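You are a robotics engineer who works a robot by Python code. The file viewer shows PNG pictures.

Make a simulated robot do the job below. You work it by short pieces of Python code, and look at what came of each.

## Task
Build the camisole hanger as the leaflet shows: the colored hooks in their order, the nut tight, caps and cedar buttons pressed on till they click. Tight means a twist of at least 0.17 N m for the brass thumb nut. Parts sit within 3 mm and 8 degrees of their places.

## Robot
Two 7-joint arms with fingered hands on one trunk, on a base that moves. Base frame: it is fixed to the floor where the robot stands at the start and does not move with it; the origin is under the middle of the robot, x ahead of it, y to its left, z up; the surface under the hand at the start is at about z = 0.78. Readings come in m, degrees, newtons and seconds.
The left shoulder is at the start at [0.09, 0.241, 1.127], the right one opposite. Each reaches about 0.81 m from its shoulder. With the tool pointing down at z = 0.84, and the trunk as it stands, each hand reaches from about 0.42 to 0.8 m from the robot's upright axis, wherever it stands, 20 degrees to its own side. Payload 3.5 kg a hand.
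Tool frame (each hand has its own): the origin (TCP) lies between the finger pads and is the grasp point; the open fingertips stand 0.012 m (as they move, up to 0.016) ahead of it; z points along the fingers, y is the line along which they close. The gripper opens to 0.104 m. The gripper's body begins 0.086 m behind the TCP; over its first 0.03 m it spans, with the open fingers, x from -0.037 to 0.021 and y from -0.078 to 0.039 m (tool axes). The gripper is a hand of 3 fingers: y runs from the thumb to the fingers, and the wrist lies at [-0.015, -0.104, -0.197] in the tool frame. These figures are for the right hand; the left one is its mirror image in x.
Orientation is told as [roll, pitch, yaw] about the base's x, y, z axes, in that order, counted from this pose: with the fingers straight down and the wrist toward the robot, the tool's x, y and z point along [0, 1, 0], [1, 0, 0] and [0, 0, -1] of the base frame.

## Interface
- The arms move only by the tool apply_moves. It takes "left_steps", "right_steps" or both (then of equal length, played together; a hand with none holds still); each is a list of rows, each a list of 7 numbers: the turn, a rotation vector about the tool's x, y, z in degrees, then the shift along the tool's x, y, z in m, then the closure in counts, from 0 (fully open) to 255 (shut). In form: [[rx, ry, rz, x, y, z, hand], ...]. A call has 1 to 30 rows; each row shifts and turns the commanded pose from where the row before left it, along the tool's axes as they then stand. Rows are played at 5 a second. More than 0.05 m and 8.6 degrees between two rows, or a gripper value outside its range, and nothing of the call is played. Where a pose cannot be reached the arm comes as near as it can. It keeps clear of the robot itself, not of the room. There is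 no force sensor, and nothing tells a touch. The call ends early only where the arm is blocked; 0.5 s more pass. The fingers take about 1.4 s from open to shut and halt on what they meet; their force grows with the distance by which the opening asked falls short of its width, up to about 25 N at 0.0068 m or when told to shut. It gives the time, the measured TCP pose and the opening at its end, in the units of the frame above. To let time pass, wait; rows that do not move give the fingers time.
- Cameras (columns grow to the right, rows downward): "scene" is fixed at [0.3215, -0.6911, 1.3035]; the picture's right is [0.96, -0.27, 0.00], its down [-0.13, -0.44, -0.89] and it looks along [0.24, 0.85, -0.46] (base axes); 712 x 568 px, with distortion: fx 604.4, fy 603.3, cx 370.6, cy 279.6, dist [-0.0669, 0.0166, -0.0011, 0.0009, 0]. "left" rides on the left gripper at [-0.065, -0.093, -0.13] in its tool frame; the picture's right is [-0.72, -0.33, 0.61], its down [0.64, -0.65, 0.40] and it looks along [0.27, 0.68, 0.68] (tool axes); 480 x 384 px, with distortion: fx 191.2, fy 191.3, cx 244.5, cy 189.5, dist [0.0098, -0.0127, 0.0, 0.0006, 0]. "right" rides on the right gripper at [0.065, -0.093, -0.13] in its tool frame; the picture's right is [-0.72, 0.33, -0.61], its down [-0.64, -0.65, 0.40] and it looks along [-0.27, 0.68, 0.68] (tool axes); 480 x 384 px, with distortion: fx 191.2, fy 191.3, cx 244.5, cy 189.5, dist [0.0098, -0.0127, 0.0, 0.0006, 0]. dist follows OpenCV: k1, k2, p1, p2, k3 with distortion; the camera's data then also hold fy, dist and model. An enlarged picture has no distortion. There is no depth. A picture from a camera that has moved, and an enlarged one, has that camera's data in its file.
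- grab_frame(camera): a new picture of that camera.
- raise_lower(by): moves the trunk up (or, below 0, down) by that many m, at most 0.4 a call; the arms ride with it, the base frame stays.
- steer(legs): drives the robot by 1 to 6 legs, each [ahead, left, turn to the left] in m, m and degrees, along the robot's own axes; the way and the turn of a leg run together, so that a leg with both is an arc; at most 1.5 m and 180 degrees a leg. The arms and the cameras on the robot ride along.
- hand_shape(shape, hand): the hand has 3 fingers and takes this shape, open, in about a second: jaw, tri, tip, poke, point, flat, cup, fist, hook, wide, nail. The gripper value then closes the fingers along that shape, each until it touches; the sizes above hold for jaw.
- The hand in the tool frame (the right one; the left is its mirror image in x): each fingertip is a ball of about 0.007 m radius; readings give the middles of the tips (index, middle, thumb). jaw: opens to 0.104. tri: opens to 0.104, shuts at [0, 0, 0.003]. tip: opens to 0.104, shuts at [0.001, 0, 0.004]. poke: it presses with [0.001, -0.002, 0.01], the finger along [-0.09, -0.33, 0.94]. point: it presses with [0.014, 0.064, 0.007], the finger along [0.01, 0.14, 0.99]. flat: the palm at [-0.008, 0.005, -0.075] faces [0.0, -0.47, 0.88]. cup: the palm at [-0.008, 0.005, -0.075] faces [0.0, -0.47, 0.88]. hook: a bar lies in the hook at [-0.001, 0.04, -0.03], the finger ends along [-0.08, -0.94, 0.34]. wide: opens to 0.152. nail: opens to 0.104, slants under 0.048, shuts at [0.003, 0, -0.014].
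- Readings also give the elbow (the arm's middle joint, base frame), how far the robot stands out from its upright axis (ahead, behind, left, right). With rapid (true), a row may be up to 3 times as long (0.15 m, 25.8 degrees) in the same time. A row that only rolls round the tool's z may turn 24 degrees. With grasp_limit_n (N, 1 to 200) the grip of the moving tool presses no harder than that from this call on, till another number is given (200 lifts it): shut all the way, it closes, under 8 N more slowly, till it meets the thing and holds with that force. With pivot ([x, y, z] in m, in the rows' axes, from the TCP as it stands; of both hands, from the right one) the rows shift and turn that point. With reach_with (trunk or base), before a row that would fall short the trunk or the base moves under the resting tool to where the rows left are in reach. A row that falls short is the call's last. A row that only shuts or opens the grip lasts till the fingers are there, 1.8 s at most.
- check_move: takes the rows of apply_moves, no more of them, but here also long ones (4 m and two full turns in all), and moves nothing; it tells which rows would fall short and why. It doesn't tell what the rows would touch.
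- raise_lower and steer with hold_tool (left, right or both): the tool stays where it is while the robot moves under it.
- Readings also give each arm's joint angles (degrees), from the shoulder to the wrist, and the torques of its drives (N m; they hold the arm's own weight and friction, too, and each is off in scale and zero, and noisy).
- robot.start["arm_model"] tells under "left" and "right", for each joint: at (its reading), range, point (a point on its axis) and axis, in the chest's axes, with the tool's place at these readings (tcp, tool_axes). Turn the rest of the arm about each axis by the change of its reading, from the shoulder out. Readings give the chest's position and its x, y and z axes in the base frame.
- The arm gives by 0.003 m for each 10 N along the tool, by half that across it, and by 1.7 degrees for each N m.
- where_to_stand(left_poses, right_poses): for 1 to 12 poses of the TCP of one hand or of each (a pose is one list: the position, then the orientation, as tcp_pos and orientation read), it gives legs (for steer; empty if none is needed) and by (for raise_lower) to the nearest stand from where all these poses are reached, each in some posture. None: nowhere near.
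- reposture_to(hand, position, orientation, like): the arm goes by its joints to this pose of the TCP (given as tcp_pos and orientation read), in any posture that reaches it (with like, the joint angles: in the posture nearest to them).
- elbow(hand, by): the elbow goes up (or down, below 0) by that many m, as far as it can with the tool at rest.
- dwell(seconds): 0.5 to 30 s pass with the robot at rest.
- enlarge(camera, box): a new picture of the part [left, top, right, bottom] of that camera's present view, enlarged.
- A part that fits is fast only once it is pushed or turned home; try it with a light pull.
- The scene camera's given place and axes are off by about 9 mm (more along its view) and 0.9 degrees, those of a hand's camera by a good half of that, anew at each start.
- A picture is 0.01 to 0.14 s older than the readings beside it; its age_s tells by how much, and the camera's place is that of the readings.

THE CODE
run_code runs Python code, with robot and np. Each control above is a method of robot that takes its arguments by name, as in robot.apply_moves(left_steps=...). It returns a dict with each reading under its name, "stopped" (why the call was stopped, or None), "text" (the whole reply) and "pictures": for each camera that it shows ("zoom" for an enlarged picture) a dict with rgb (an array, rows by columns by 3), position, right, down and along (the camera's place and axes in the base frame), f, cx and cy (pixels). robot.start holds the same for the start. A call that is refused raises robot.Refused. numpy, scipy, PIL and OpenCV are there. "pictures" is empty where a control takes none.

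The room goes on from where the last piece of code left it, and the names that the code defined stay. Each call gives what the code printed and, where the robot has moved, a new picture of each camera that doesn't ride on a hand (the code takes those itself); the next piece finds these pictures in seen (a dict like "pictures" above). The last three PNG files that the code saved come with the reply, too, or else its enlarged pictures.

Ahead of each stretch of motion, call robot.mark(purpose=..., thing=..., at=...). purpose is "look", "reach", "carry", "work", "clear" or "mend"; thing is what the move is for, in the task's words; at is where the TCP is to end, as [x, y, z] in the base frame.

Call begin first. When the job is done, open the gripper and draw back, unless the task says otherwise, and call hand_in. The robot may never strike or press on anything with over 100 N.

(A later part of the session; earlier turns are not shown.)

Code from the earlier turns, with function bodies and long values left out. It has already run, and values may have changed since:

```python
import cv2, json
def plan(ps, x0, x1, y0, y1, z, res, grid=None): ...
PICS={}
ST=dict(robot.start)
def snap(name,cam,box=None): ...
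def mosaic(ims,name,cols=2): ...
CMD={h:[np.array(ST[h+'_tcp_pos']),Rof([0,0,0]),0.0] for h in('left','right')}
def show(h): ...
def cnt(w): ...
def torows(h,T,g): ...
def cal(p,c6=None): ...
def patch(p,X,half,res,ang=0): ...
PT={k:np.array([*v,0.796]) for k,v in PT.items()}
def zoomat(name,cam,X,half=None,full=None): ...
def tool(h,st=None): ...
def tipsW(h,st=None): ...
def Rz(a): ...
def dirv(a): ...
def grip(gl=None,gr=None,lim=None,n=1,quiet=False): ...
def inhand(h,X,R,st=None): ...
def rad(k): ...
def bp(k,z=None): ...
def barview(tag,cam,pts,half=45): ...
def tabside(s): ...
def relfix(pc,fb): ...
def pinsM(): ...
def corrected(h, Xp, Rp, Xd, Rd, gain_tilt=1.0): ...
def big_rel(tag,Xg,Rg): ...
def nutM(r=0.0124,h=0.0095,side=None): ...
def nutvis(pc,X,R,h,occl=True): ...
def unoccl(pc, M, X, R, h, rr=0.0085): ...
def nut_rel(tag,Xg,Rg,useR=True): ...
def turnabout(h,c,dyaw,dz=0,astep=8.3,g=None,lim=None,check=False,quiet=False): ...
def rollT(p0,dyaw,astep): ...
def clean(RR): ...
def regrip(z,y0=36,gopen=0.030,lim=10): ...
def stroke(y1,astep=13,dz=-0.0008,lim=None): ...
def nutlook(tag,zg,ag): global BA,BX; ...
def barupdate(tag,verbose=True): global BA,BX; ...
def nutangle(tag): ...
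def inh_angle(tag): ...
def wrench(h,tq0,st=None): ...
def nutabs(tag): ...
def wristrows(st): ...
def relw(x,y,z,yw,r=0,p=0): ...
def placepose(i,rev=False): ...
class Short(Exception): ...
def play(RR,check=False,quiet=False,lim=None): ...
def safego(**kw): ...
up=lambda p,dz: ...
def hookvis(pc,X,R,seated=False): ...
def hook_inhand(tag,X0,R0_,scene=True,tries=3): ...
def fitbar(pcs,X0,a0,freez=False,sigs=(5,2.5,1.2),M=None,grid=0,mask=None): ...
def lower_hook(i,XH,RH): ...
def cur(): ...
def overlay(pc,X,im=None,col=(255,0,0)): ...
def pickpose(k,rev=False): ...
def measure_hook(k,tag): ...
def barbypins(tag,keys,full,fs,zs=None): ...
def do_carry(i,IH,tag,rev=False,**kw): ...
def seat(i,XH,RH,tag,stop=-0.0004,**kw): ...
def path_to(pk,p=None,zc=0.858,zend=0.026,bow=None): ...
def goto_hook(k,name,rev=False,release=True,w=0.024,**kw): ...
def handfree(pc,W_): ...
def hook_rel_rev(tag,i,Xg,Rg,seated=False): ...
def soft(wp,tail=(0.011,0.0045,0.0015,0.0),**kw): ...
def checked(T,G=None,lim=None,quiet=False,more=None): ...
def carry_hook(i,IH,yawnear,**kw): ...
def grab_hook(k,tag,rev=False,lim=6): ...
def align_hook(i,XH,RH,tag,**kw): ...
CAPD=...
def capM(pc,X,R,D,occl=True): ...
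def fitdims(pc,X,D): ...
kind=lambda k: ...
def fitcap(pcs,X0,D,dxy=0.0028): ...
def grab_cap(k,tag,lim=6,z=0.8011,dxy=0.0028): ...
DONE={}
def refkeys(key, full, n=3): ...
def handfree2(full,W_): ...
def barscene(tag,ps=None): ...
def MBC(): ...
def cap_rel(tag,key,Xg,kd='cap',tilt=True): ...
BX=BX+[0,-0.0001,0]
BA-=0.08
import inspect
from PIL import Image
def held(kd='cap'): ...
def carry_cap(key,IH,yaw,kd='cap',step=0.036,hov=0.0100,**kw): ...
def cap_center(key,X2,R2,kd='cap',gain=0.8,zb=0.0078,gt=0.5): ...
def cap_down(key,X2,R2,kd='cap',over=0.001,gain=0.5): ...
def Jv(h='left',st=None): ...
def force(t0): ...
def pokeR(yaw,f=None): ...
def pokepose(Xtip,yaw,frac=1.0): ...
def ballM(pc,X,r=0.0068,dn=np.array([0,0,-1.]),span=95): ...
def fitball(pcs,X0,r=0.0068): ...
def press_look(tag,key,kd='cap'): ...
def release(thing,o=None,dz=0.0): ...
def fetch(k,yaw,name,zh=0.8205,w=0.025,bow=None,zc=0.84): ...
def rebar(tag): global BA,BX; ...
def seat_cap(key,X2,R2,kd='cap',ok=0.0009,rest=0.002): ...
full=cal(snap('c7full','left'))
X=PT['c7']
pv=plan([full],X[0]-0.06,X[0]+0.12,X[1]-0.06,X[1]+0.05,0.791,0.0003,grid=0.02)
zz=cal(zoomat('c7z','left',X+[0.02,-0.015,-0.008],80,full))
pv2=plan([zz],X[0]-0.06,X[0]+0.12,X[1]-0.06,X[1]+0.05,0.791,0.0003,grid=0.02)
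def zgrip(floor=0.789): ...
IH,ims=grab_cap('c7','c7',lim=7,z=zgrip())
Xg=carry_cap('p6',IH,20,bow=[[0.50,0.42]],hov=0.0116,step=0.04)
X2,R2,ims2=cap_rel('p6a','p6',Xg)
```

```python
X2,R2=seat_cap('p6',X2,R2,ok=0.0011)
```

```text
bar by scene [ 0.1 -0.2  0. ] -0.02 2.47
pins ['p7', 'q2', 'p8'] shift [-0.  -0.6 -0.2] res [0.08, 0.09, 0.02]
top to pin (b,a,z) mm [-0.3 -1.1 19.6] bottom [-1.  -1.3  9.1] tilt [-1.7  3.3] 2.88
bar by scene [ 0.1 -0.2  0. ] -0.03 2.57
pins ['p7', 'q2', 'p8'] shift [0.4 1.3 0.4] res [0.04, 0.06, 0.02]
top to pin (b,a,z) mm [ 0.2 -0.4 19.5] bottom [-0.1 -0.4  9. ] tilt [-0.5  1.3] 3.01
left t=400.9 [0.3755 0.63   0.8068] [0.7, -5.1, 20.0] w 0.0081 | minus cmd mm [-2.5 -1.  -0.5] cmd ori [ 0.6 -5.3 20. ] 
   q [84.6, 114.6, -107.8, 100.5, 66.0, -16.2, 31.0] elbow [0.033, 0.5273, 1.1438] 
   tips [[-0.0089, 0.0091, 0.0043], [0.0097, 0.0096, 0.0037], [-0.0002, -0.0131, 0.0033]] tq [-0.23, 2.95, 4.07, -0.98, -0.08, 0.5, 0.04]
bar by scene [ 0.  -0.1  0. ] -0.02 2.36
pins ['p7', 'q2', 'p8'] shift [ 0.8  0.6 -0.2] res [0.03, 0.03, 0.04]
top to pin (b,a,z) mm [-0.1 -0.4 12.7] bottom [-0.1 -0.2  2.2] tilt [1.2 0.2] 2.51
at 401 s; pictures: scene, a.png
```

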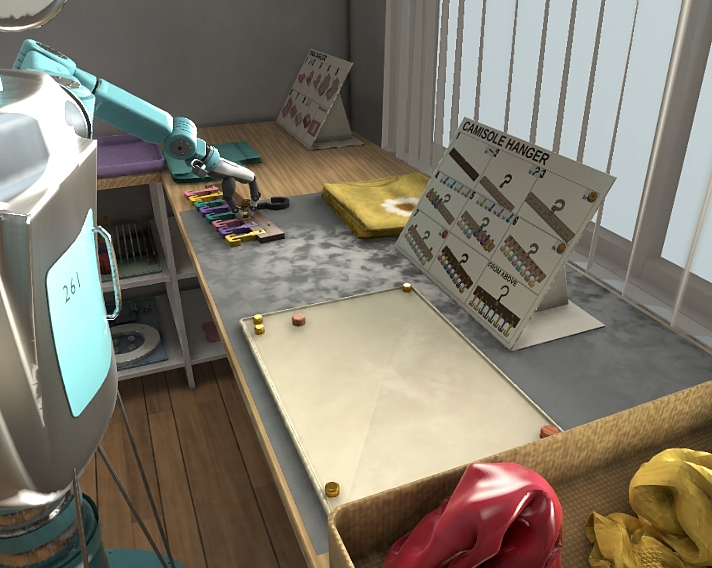

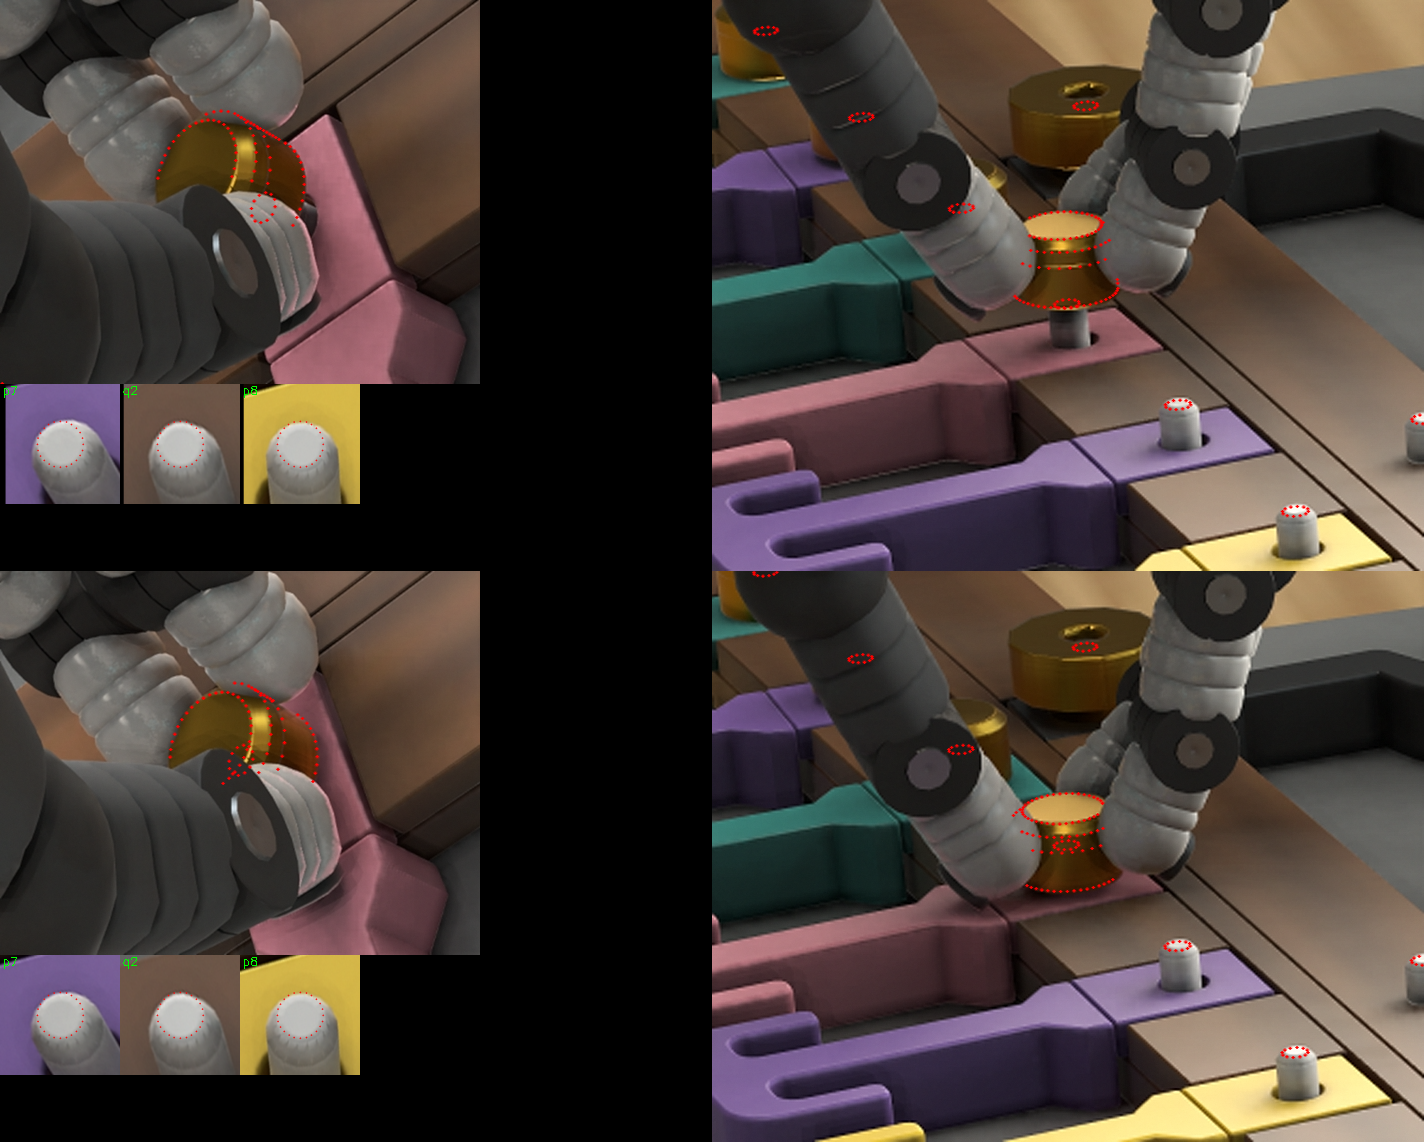

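```python
DONE['p6']=0.0125
release('brass cap (sixth hook)')
fetch('c8',-69.5,'brass cap (seventh hook)',bow=[[0.49,0.42],[0.49,0.12]],w=0.022)
full=cal(snap('c8full','left'))
X=PT['c8'];zz=cal(zoomat('c8z','left',X+[0.0,-0.01,-0.008],70,full))
pv2=plan([zz],X[0]-0.04,X[0]+0.05,X[1]-0.05,X[1]+0.05,0.791,0.0002,grid=0.01)
for t in tipsW('left'): cv2.circle(pv2,(int((X[1]+0.05-t[1])/0.0002),int((X[0]+0.05-t[0])/0.0002)),29,(0,255,0),1)
zs=cal(zoomat('c8s','scene',X,50))
mosaic([pv2,zs['rgb']],'a.png',cols=2)
```

```text
left t=408.5 [ 0.4028 -0.2178  0.8196] [0.1, 0.2, -69.4] w 0.0192 | minus cmd mm [-1.7 -0.8 -0.9] cmd ori [  0.    0.  -69.5] 
   q [84.0, -3.7, -92.9, 87.9, 52.9, -55.9, 34.4] elbow [0.3914, 0.1632, 1.0364] 
   tips [[-0.0079, 0.0184, 0.0047], [0.0083, 0.0184, 0.0038], [0.0003, -0.0195, 0.0042]] tq [11.67, -1.39, 5.81, 0.98, -0.29, 0.57, 0.03]
at 408 s; pictures: scene, a.png
```

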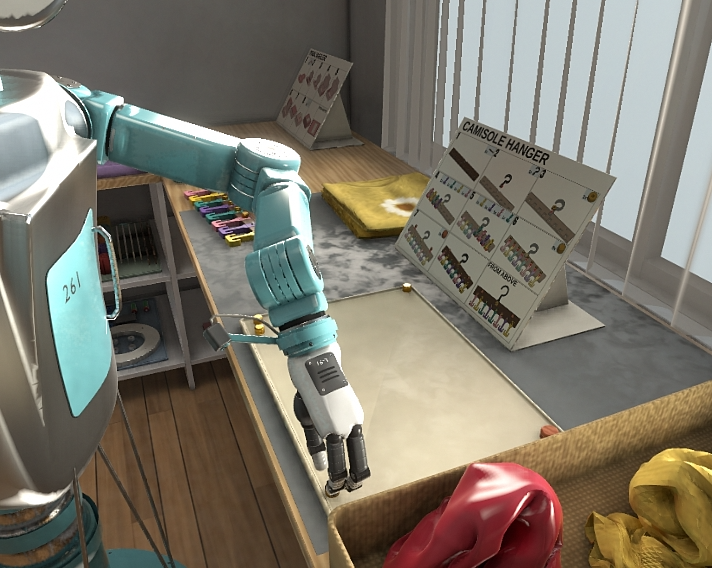

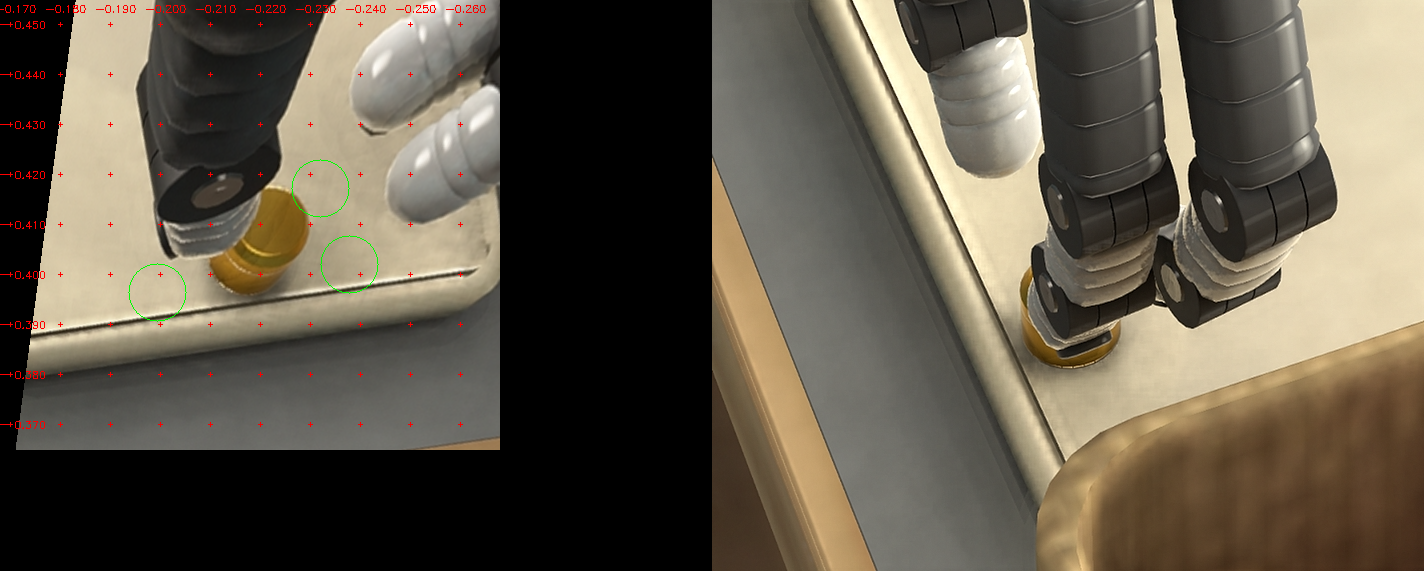

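```python
src=inspect.getsource(grab_cap).replace("dxy=0.0028):","dxy=0.0028,off=(0,0)):").replace("p[2]=z\n","p[2]=z;p[:2]+=off\n")
exec(src)
IH,ims=grab_cap('c8','c8',lim=7,z=zgrip()-0.0004,off=(0.0008,0))
print(np.round(tipsW('left'),4))
zs=cal(zoomat('c8s','scene',PT['c8'],40))
mosaic(ims+[zs['rgb']],'a.png',cols=2)
```

```text
c8 seen [ 0.2 -0.4  0. ] 3.21 track [-1.7 -0.8 -0.9]
left t=410.1 [ 0.4065 -0.2177  0.8018] [0.1, 0.2, -69.4] w 0.0038 | minus cmd mm [-0.2 -0.9  1.8] cmd ori [  0.    0.  -69.5] 
   q [79.7, -3.9, -91.4, 85.7, 50.1, -56.0, 31.5] elbow [0.3818, 0.1624, 1.0166] 
   tips [[-0.0091, 0.0102, 0.0044], [0.009, 0.0091, 0.005], [0.0003, -0.0138, 0.004]] tq [10.13, -1.89, 4.18, 0.63, -0.23, 0.42, -0.01]
in hand [-0.4 -0.2  2.3] 2.68
[[ 0.4016 -0.2304  0.7973]
 [ 0.4181 -0.223   0.7968]
 [ 0.4019 -0.2047  0.7978]]
at 410 s; pictures: scene, a.png
```

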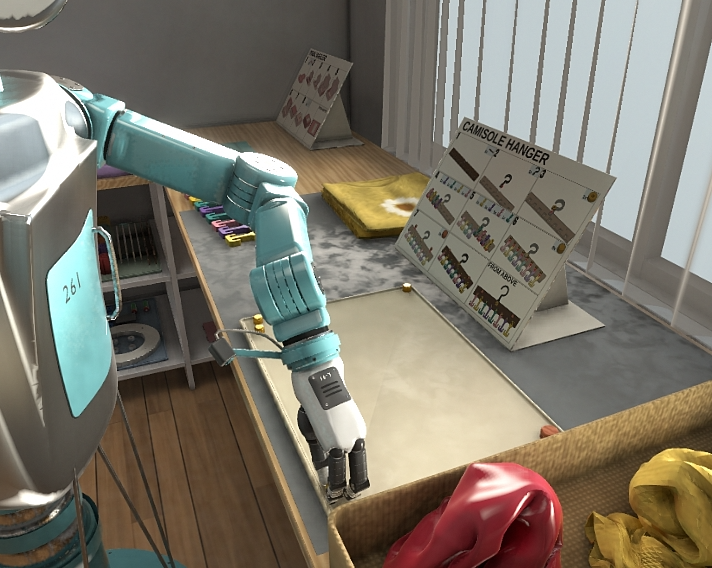

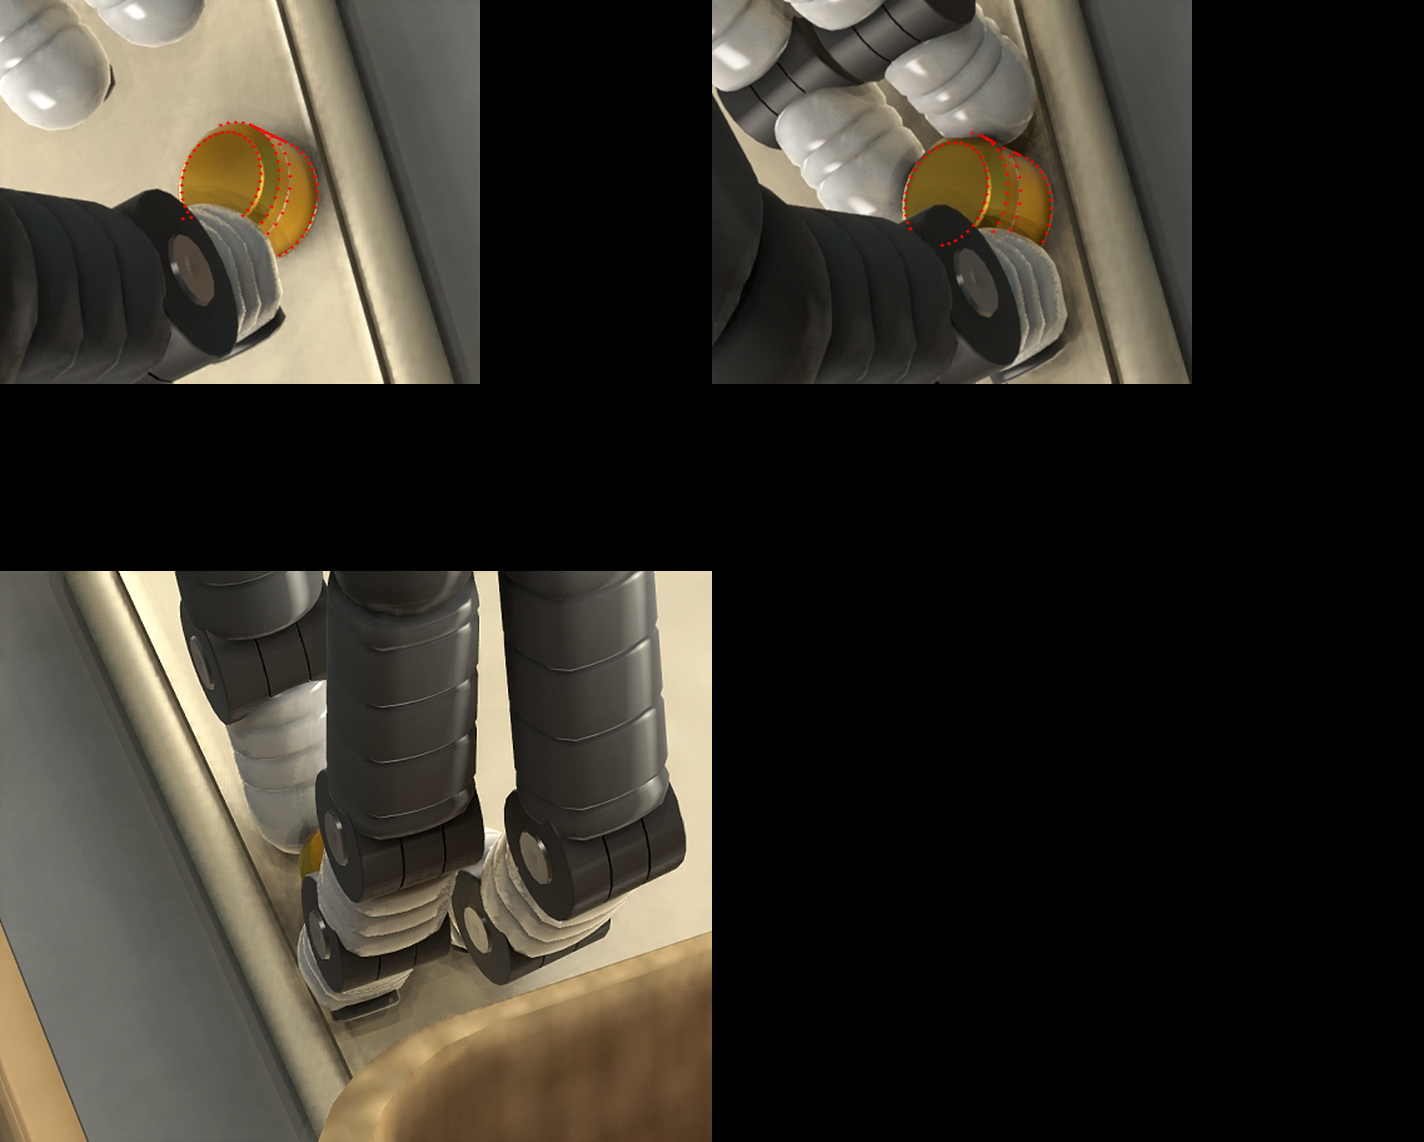

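```python
IH=(np.array([-0.0004,0.0002,0.0012]),IH[1])
Xg=carry_cap('p7',IH,20,bow=[[0.48,0.42],[0.49,0.0]],hov=0.0116,step=0.04)
X2,R2,ims2=cap_rel('p7a','p7',Xg)
mosaic(ims2,'a.png',cols=2)
```

```text
left t=415.7 [0.3883 0.5828 0.8149] [0.0, -0.1, 19.9] w 0.0067 | minus cmd mm [-0.7 -2.1 -3.1] cmd ori [ 0.  0. 20.] 
   q [69.0, 112.6, -93.6, 108.1, 59.7, -22.2, 45.9] elbow [0.0549, 0.5314, 1.1727] 
   tips [[-0.0104, 0.0096, 0.0038], [0.0099, 0.0097, 0.0033], [-0.0009, -0.0116, 0.0034]] tq [1.35, 7.09, 5.0, -1.0, -0.23, 0.45, 0.03]
bar by scene [0.  0.7 0. ] 0.06 2.54
pins ['q2', 'p8', 'p4'] shift [ 0.9  0.5 -0.3] res [0.1, 0.21, 0.29]
top to pin (b,a,z) mm [-0.8 -1.3 19.5] bottom [-1.5 -1.1  9. ] tilt [0.1 3.6] 3.41
at 416 s; pictures: scene, a.png
```

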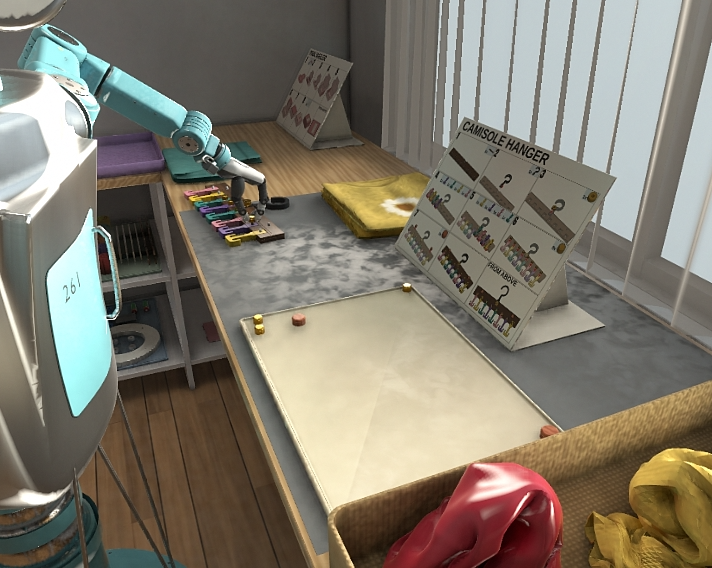

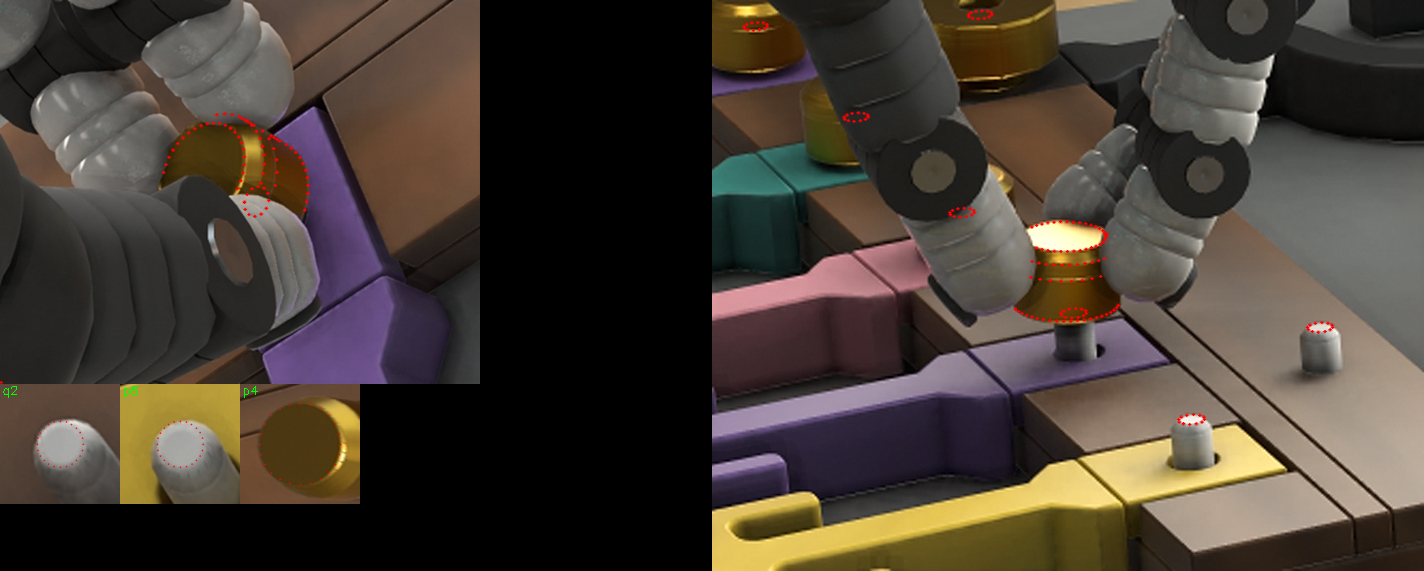

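```python
X2,R2=seat_cap('p7',X2,R2,ok=0.0011)
X=PT['c3'];zs=cal(zoomat('c3s','scene',X,36))
pv=plan([zs],X[0]-0.05,X[0]+0.04,X[1]-0.05,X[1]+0.04,0.791,0.0002,grid=0.01)
mosaic([pv,zs['rgb']],'b.png',cols=2)
```

```text
bar by scene [-0.2  0.6  0. ] -0.03 2.47
pins ['q2', 'p8', 'p4'] shift [ 0.9 -1.1  0.8] res [0.12, 0.2, 0.28]
top to pin (b,a,z) mm [-0.5 -0.6 20. ] bottom [-0.8 -0.3  9.5] tilt [1.  1.7] 3.24
left t=417.4 [0.3882 0.5846 0.8089] [-0.7, -1.9, 20.0] w 0.0068 | minus cmd mm [-1.5 -1.7  0. ] cmd ori [-0.8 -2.  20. ] 
   q [72.0, 112.5, -97.9, 107.7, 53.9, -19.4, 50.5] elbow [0.0541, 0.5349, 1.1681] 
   tips [[-0.0104, 0.0096, 0.0038], [0.0099, 0.0097, 0.0033], [0.001, -0.0123, 0.0033]] tq [1.03, 6.18, 4.74, -1.33, -0.16, 0.56, 0.01]
bar by scene [0.1 0.7 0. ] 0.06 2.5
pins ['q2', 'p8', 'p4'] shift [-0.8  0.1 -0.2] res [0.11, 0.05, 0.15]
top to pin (b,a,z) mm [-0.2 -0.4 13. ] bottom [-0.4 -0.2  2.5] tilt [0.6 1.3] 3.28
at 417 s; pictures: scene, a.png, b.png
```

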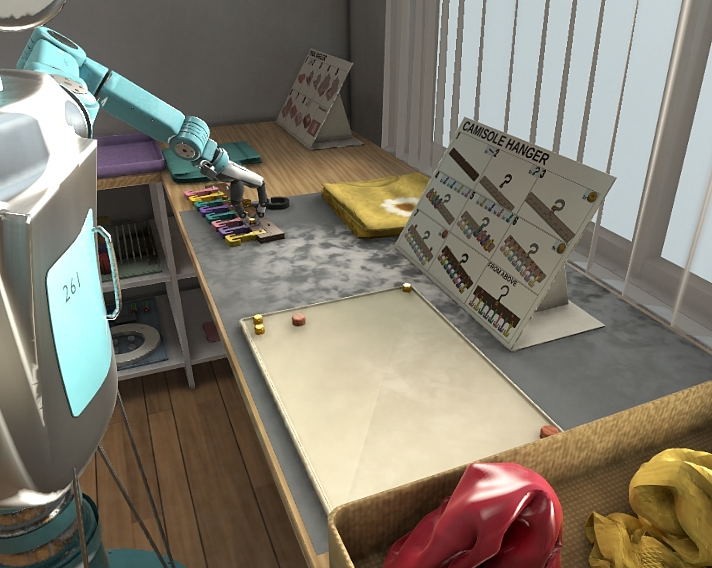

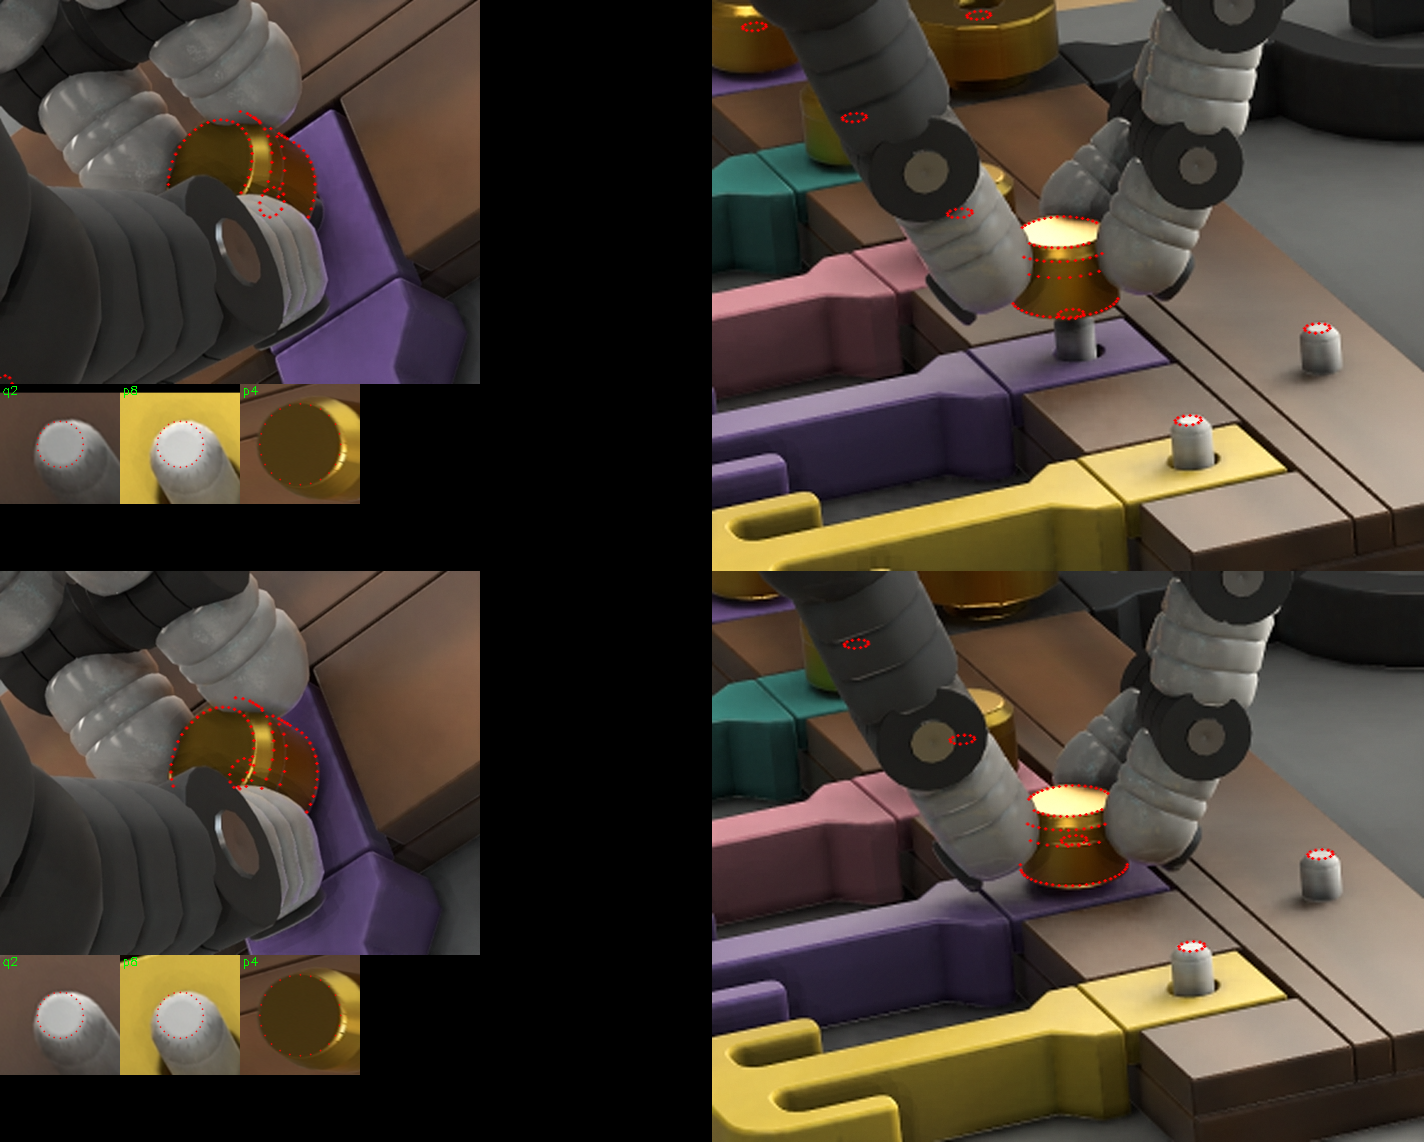

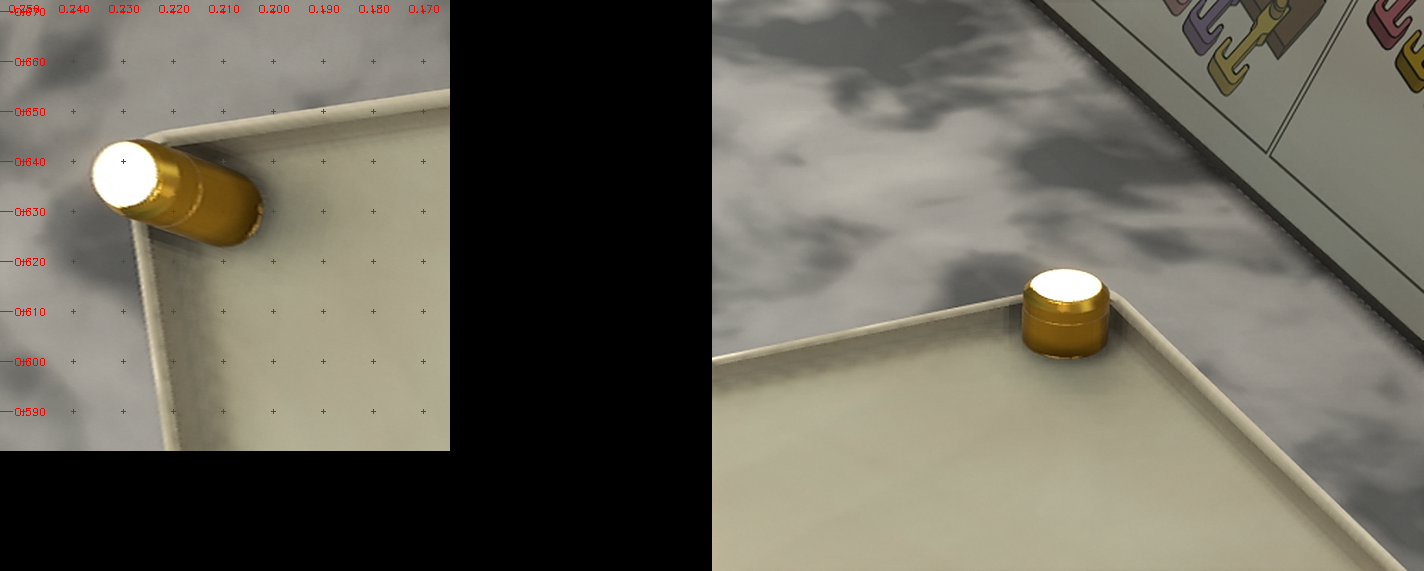

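```python
DONE['p7']=0.0125
release('brass cap (seventh hook)')
fetch('c3',52,'brass cap (eighth hook)',bow=[[0.51,0.40]],w=0.023,zh=0.8225)
full=cal(snap('c3full','left'))
X=PT['c3'];zz=cal(zoomat('c3z','left',X+[0.0,0,-0.008],60,full))
pc=cal(zoomat('c3a','left',X-[0,0,0.004],32));X1,s,Ms=fitcap([pc],X,CAPD['cap']);print((X1-X)*1000,s)
pv2=plan([zz],X[0]-0.04,X[0]+0.04,X[1]-0.04,X[1]+0.04,0.792,0.00016,grid=0.01)
for t in tipsW('left'): cv2.circle(pv2,(int((X[1]+0.04-t[1])/0.00016),int((X[0]+0.04-t[0])/0.00016)),36,(0,255,0),1)
mosaic([pv2,overlay(pc,Ms[0][0]+X1),zz['rgb']],'a.png',cols=2)
```

```text
left t=422.8 [0.6307 0.2128 0.8205] [0.1, 0.3, 51.9] w 0.0227 | minus cmd mm [-0.9 -0.9 -2. ] cmd ori [ 0.  0. 52.] 
   q [83.2, 33.1, -82.7, 84.5, 40.2, -97.3, 106.9] elbow [0.3783, 0.3554, 1.0439] 
   tips [[-0.009, 0.0174, 0.0034], [0.0092, 0.0173, 0.0041], [0.0, -0.0184, 0.0022]] tq [13.41, 1.66, 5.07, 0.57, -0.66, 0.09, 0.02]
[ 0.2665 -1.1053  0.    ] 3.321816876174716
at 423 s; pictures: scene, a.png
```

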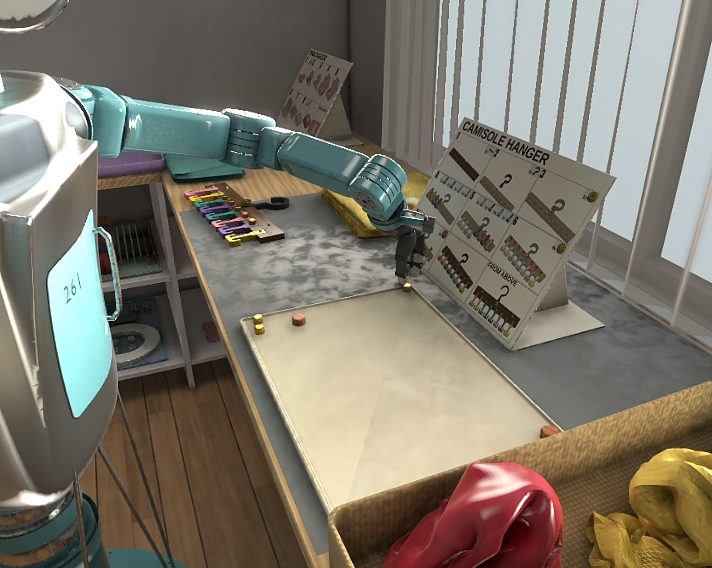

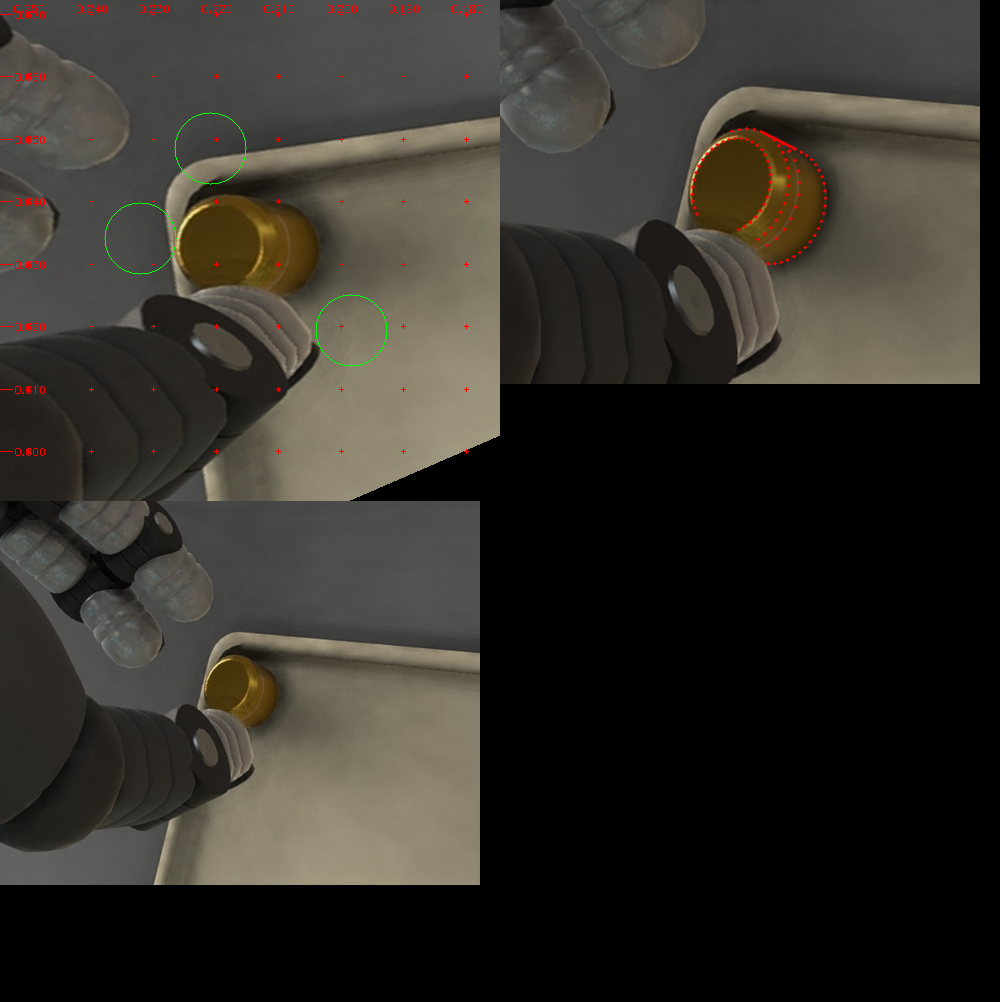

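```python
robot.mark(purpose='reach',thing='brass cap (eighth hook): draw it out of the tray corner',at=[*map(float,X1+np.r_[-0.022*dirv(60)[:2],0.001])])
pt,Rt=tool('left');err=pt-CMD['left'][0]
p=cur();p[:2]=(X1-err*0.8)[:2];p[2]=0.8050-0.6*err[2]
sw=np.r_[-dirv(60)[:2],0,0,0,0]
T=np.array([up(p,0.011),up(p,0.004),up(p,0.0005),p+sw*0.003,p+sw*0.009,p+sw*0.015,p+sw*0.020,p+sw*0.0225])
checked(T)
Xe=X1-dirv(60)*0.016
pc=cal(zoomat('c3b','left',Xe-[0,0,0.004],40));Xn,s,Ms=fitcap([pc],Xe,CAPD['cap'],0.004);print((Xn-X1)*1000,s,np.round(inhand('left',Xn,np.eye(3))[0]*1000,1))
print(np.round(tipsW('left'),4))
zs=cal(zoomat('c3s','scene',Xn,30))
mosaic([overlay(pc,Ms[0][0]+Xn),zs['rgb']],'a.png',cols=2)
```

```text
left t=425.0 [0.6195 0.1932 0.8054] [0.0, 0.3, 51.9] w 0.0227 | minus cmd mm [-2.5 -1.5 -0.8] cmd ori [ 0.  0. 52.] 
   q [81.5, 30.7, -84.1, 84.7, 39.3, -97.5, 110.3] elbow [0.3788, 0.3428, 1.0402] 
   tips [[-0.009, 0.0174, 0.0034], [0.0092, 0.0173, 0.0041], [0.0, -0.0184, 0.0022]] tq [13.25, 0.64, 5.11, 0.47, -0.58, -0.12, 0.0]
[ -6.3466 -15.5785   0.    ] 2.959516669763304 [-2.4  7.8  5.8]
[[0.6373 0.2013 0.8019]
 [0.6229 0.2125 0.8012]
 [0.6081 0.1787 0.8033]]
at 425 s; pictures: scene, a.png
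```

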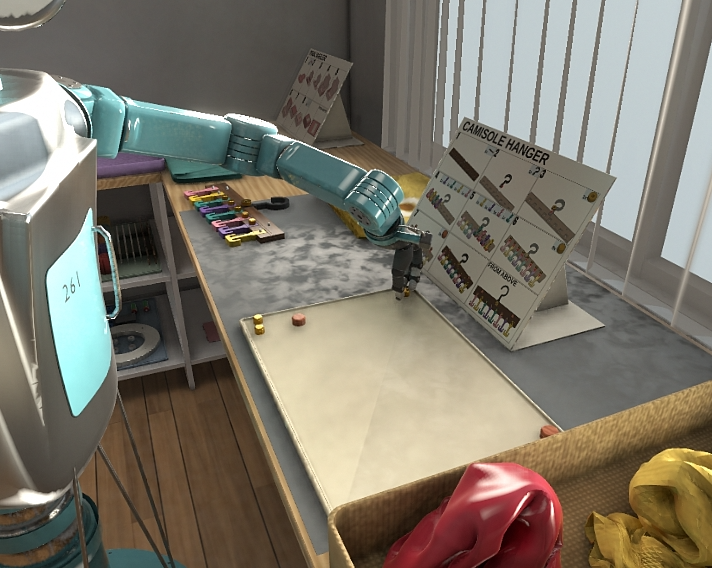

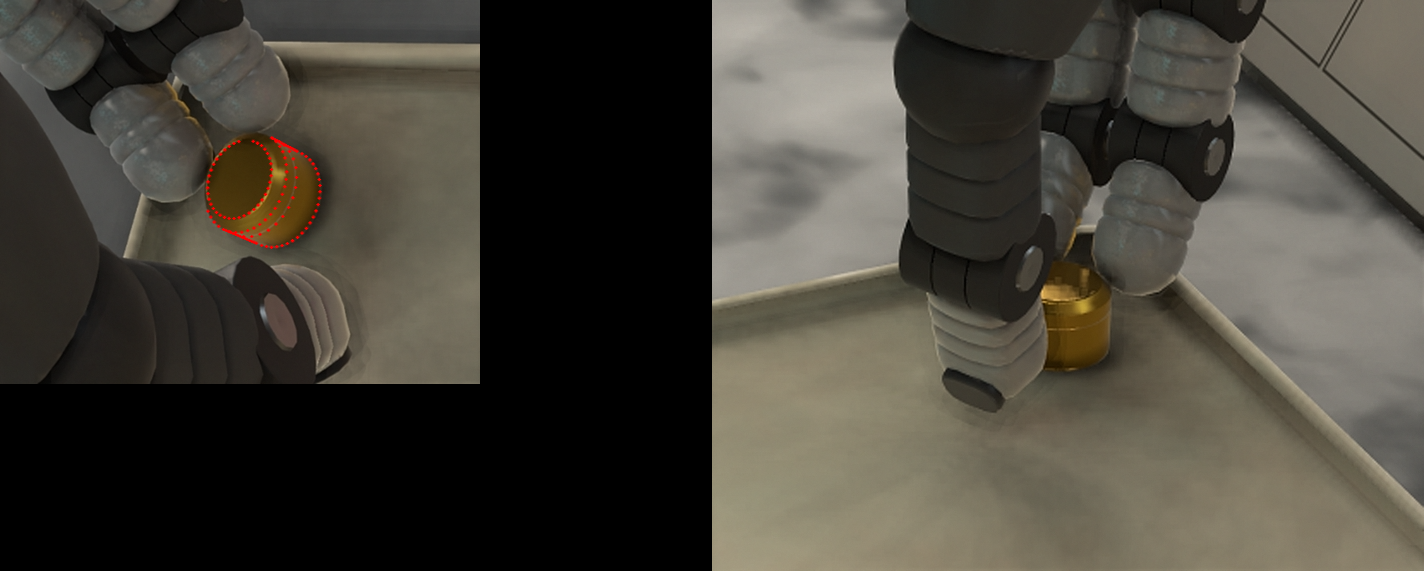

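```python
p=cur();u=np.array([0.954,0.295,0,0,0,0]);zz_=0.7999+0.0003
a=p-0.0045*u;b=p-0.001*u;b[1]+=0.0005;c=b.copy();c[2]=zz_
play({'left':torows('left',np.array([a,a,up(b,-0.0005),up(c,0.001),c]),None)},quiet=True)
def close_on(k,tag,X0=None,lim=7):
    D=CAPD[kind(k)];grip(gl=255,lim=lim,quiet=True);t=np.array(ST['left_fingertips'])
    if t[:2,1].mean()-t[2,1]>2*D['r']+0.0105: grip(gl=255,n=2,quiet=True)
    show('left');pt,Rt=tool('left');X0=pt+Rt@[0,0.001,0];X0[2]=PT[k][2]
    pc=cal(zoomat(tag+'g','left',X0-[0,0,0.003],32));X,s,Ms=fitcap([pc],X0,D);ih=inhand('left',X,np.eye(3));print('in hand',np.round(ih[0]*1000,1),round(s,2))
    print(np.round(tipsW('left'),4));zs=cal(zoomat(tag+'s','scene',X,30))
    return ih,[overlay(pc,Ms[0][0]+X),overlay(zs,capM(zs,X,np.eye(3),D)[0]+X)]
IH,ims=close_on('c3','c3')
mosaic(ims,'a.png',cols=2)
```

```text
left t=427.7 [0.6189 0.192  0.7997] [0.0, 0.3, 51.9] w 0.0068 | minus cmd mm [-2.1 -2.9 -0.5] cmd ori [ 0.  0. 52.] 
   q [80.9, 30.6, -84.0, 84.6, 38.8, -97.2, 110.5] elbow [0.3764, 0.3421, 1.0363] 
   tips [[-0.01, 0.0111, 0.0045], [0.0092, 0.0104, 0.0043], [0.0005, -0.0124, 0.0032]] tq [12.21, 1.28, 4.06, 0.05, -0.46, -0.02, 0.0]
in hand [-0.2  2.7  0.1] 2.61
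[[0.6336 0.1945 0.7951]
 [0.6181 0.2058 0.7953]
 [0.6108 0.1825 0.7966]]
at 428 s; pictures: scene, a.png
```

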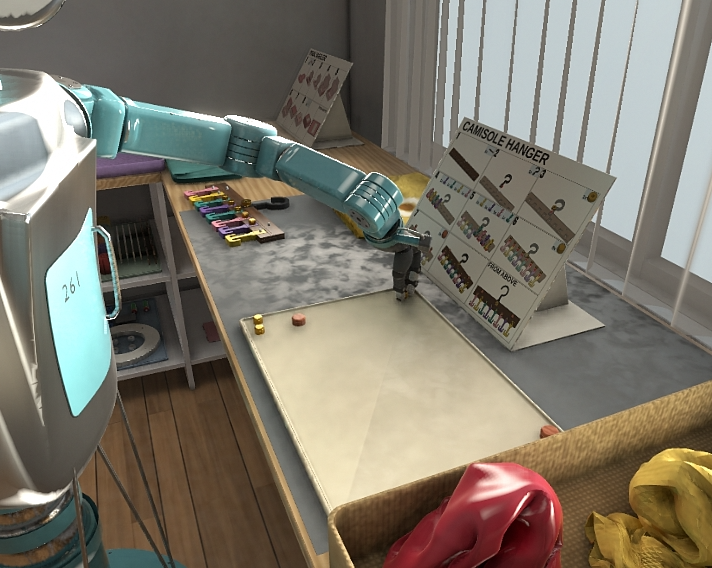

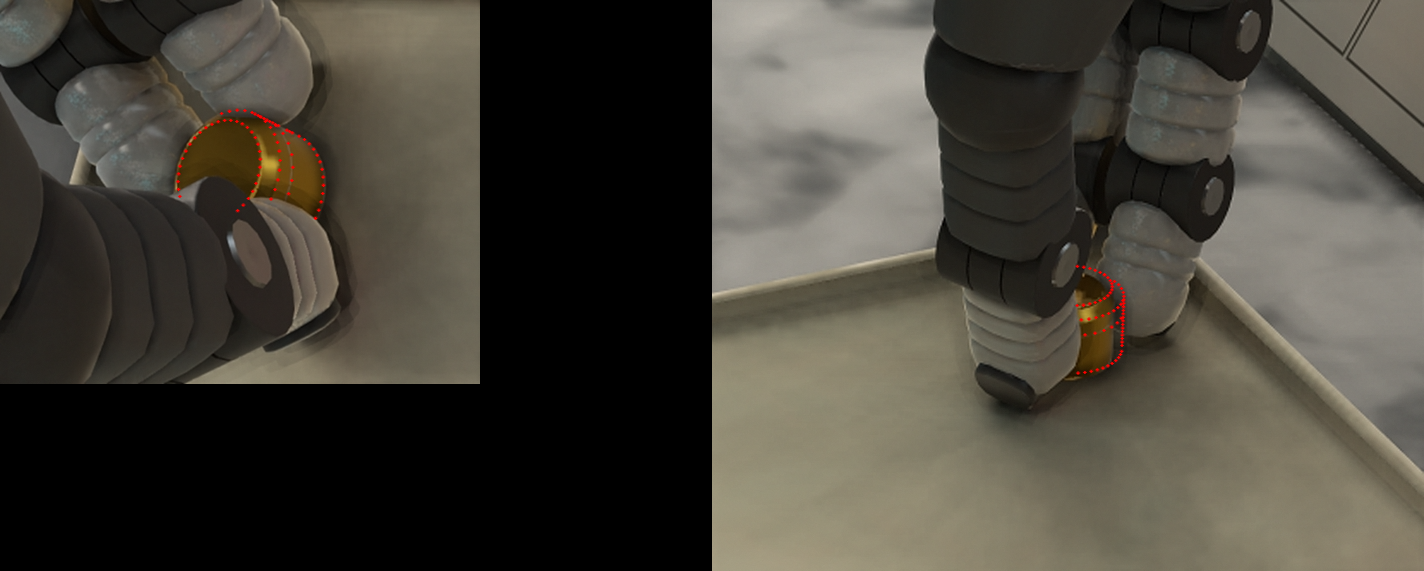

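```python
IH=(np.array([0.0,0.0008,0.0006]),IH[1])
Xg=carry_cap('p8',IH,22,bow=[[0.50,0.38]],hov=0.0116,step=0.038)
X2,R2,ims2=cap_rel('p8a','p8',Xg)
mosaic(ims2,'a.png',cols=2)
```

```text
left t=431.2 [0.4003 0.5361 0.8161] [0.1, -0.1, 22.3] w 0.007 | minus cmd mm [-1.3 -1.9 -1.3] cmd ori [ 0.  0. 22.] 
   q [71.7, 110.6, -94.0, 117.1, 43.6, -32.2, 65.3] elbow [0.0663, 0.533, 1.166] 
   tips [[-0.01, 0.0111, 0.0045], [0.0081, 0.0107, 0.0041], [0.0005, -0.0124, 0.0032]] tq [1.65, 5.84, 4.94, -0.74, -0.33, 0.3, 0.04]
bar by scene [-0.2  0.7  0. ] -0.03 2.47
pins ['p5', 'p4', 'p3'] shift [ 0.9  0.4 -0.6] res [0.03, 0.17, 0.18]
top to pin (b,a,z) mm [-1.8 -2.5 21. ] bottom [-1.7 -2.6 10.5] tilt [-0.6 -0.7] 3.68
at 431 s; pictures: scene, a.png
```

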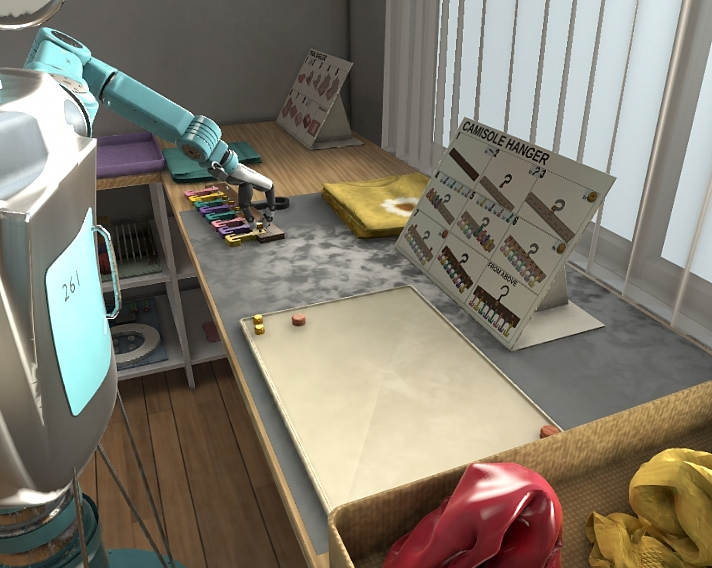

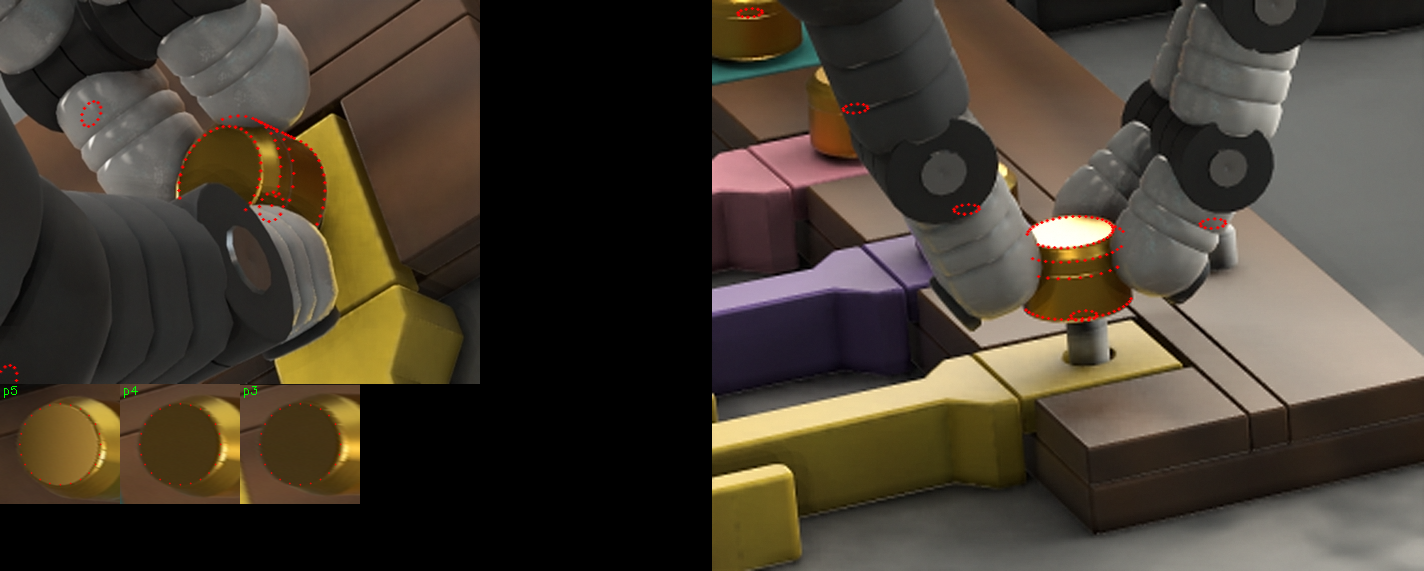

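```python
full=cal(snap('_f','left'));fs=barscene('t');fb,tl=barbypins('t',['p5','p4','p3'],full,fs,zs={k:(DONE[k],0.0062) for k in DONE})
zz=cal(zoomat('t8','left',bp('p8',0)+Rz(BA)@[0.005,-0.018,0],55,full))
M=MBC()
pr=relfix(zz,fb)
mosaic([overlay(pr,M[0]@Rz(BA).T+BX),overlay(relfix(cal(PICS['tS0']),fs),M[0]@Rz(BA).T+BX)],'a.png',cols=2)
Image.fromarray(cv2.resize(overlay(pr,M[0]@Rz(BA).T+BX),None,fx=2,fy=2)).save('b.png')
```

```text
pins ['p5', 'p4', 'p3'] shift [ 0.9  0.1 -0.5] res [0.05, 0.17, 0.19]
at 431 s; pictures: a.png, b.png
```

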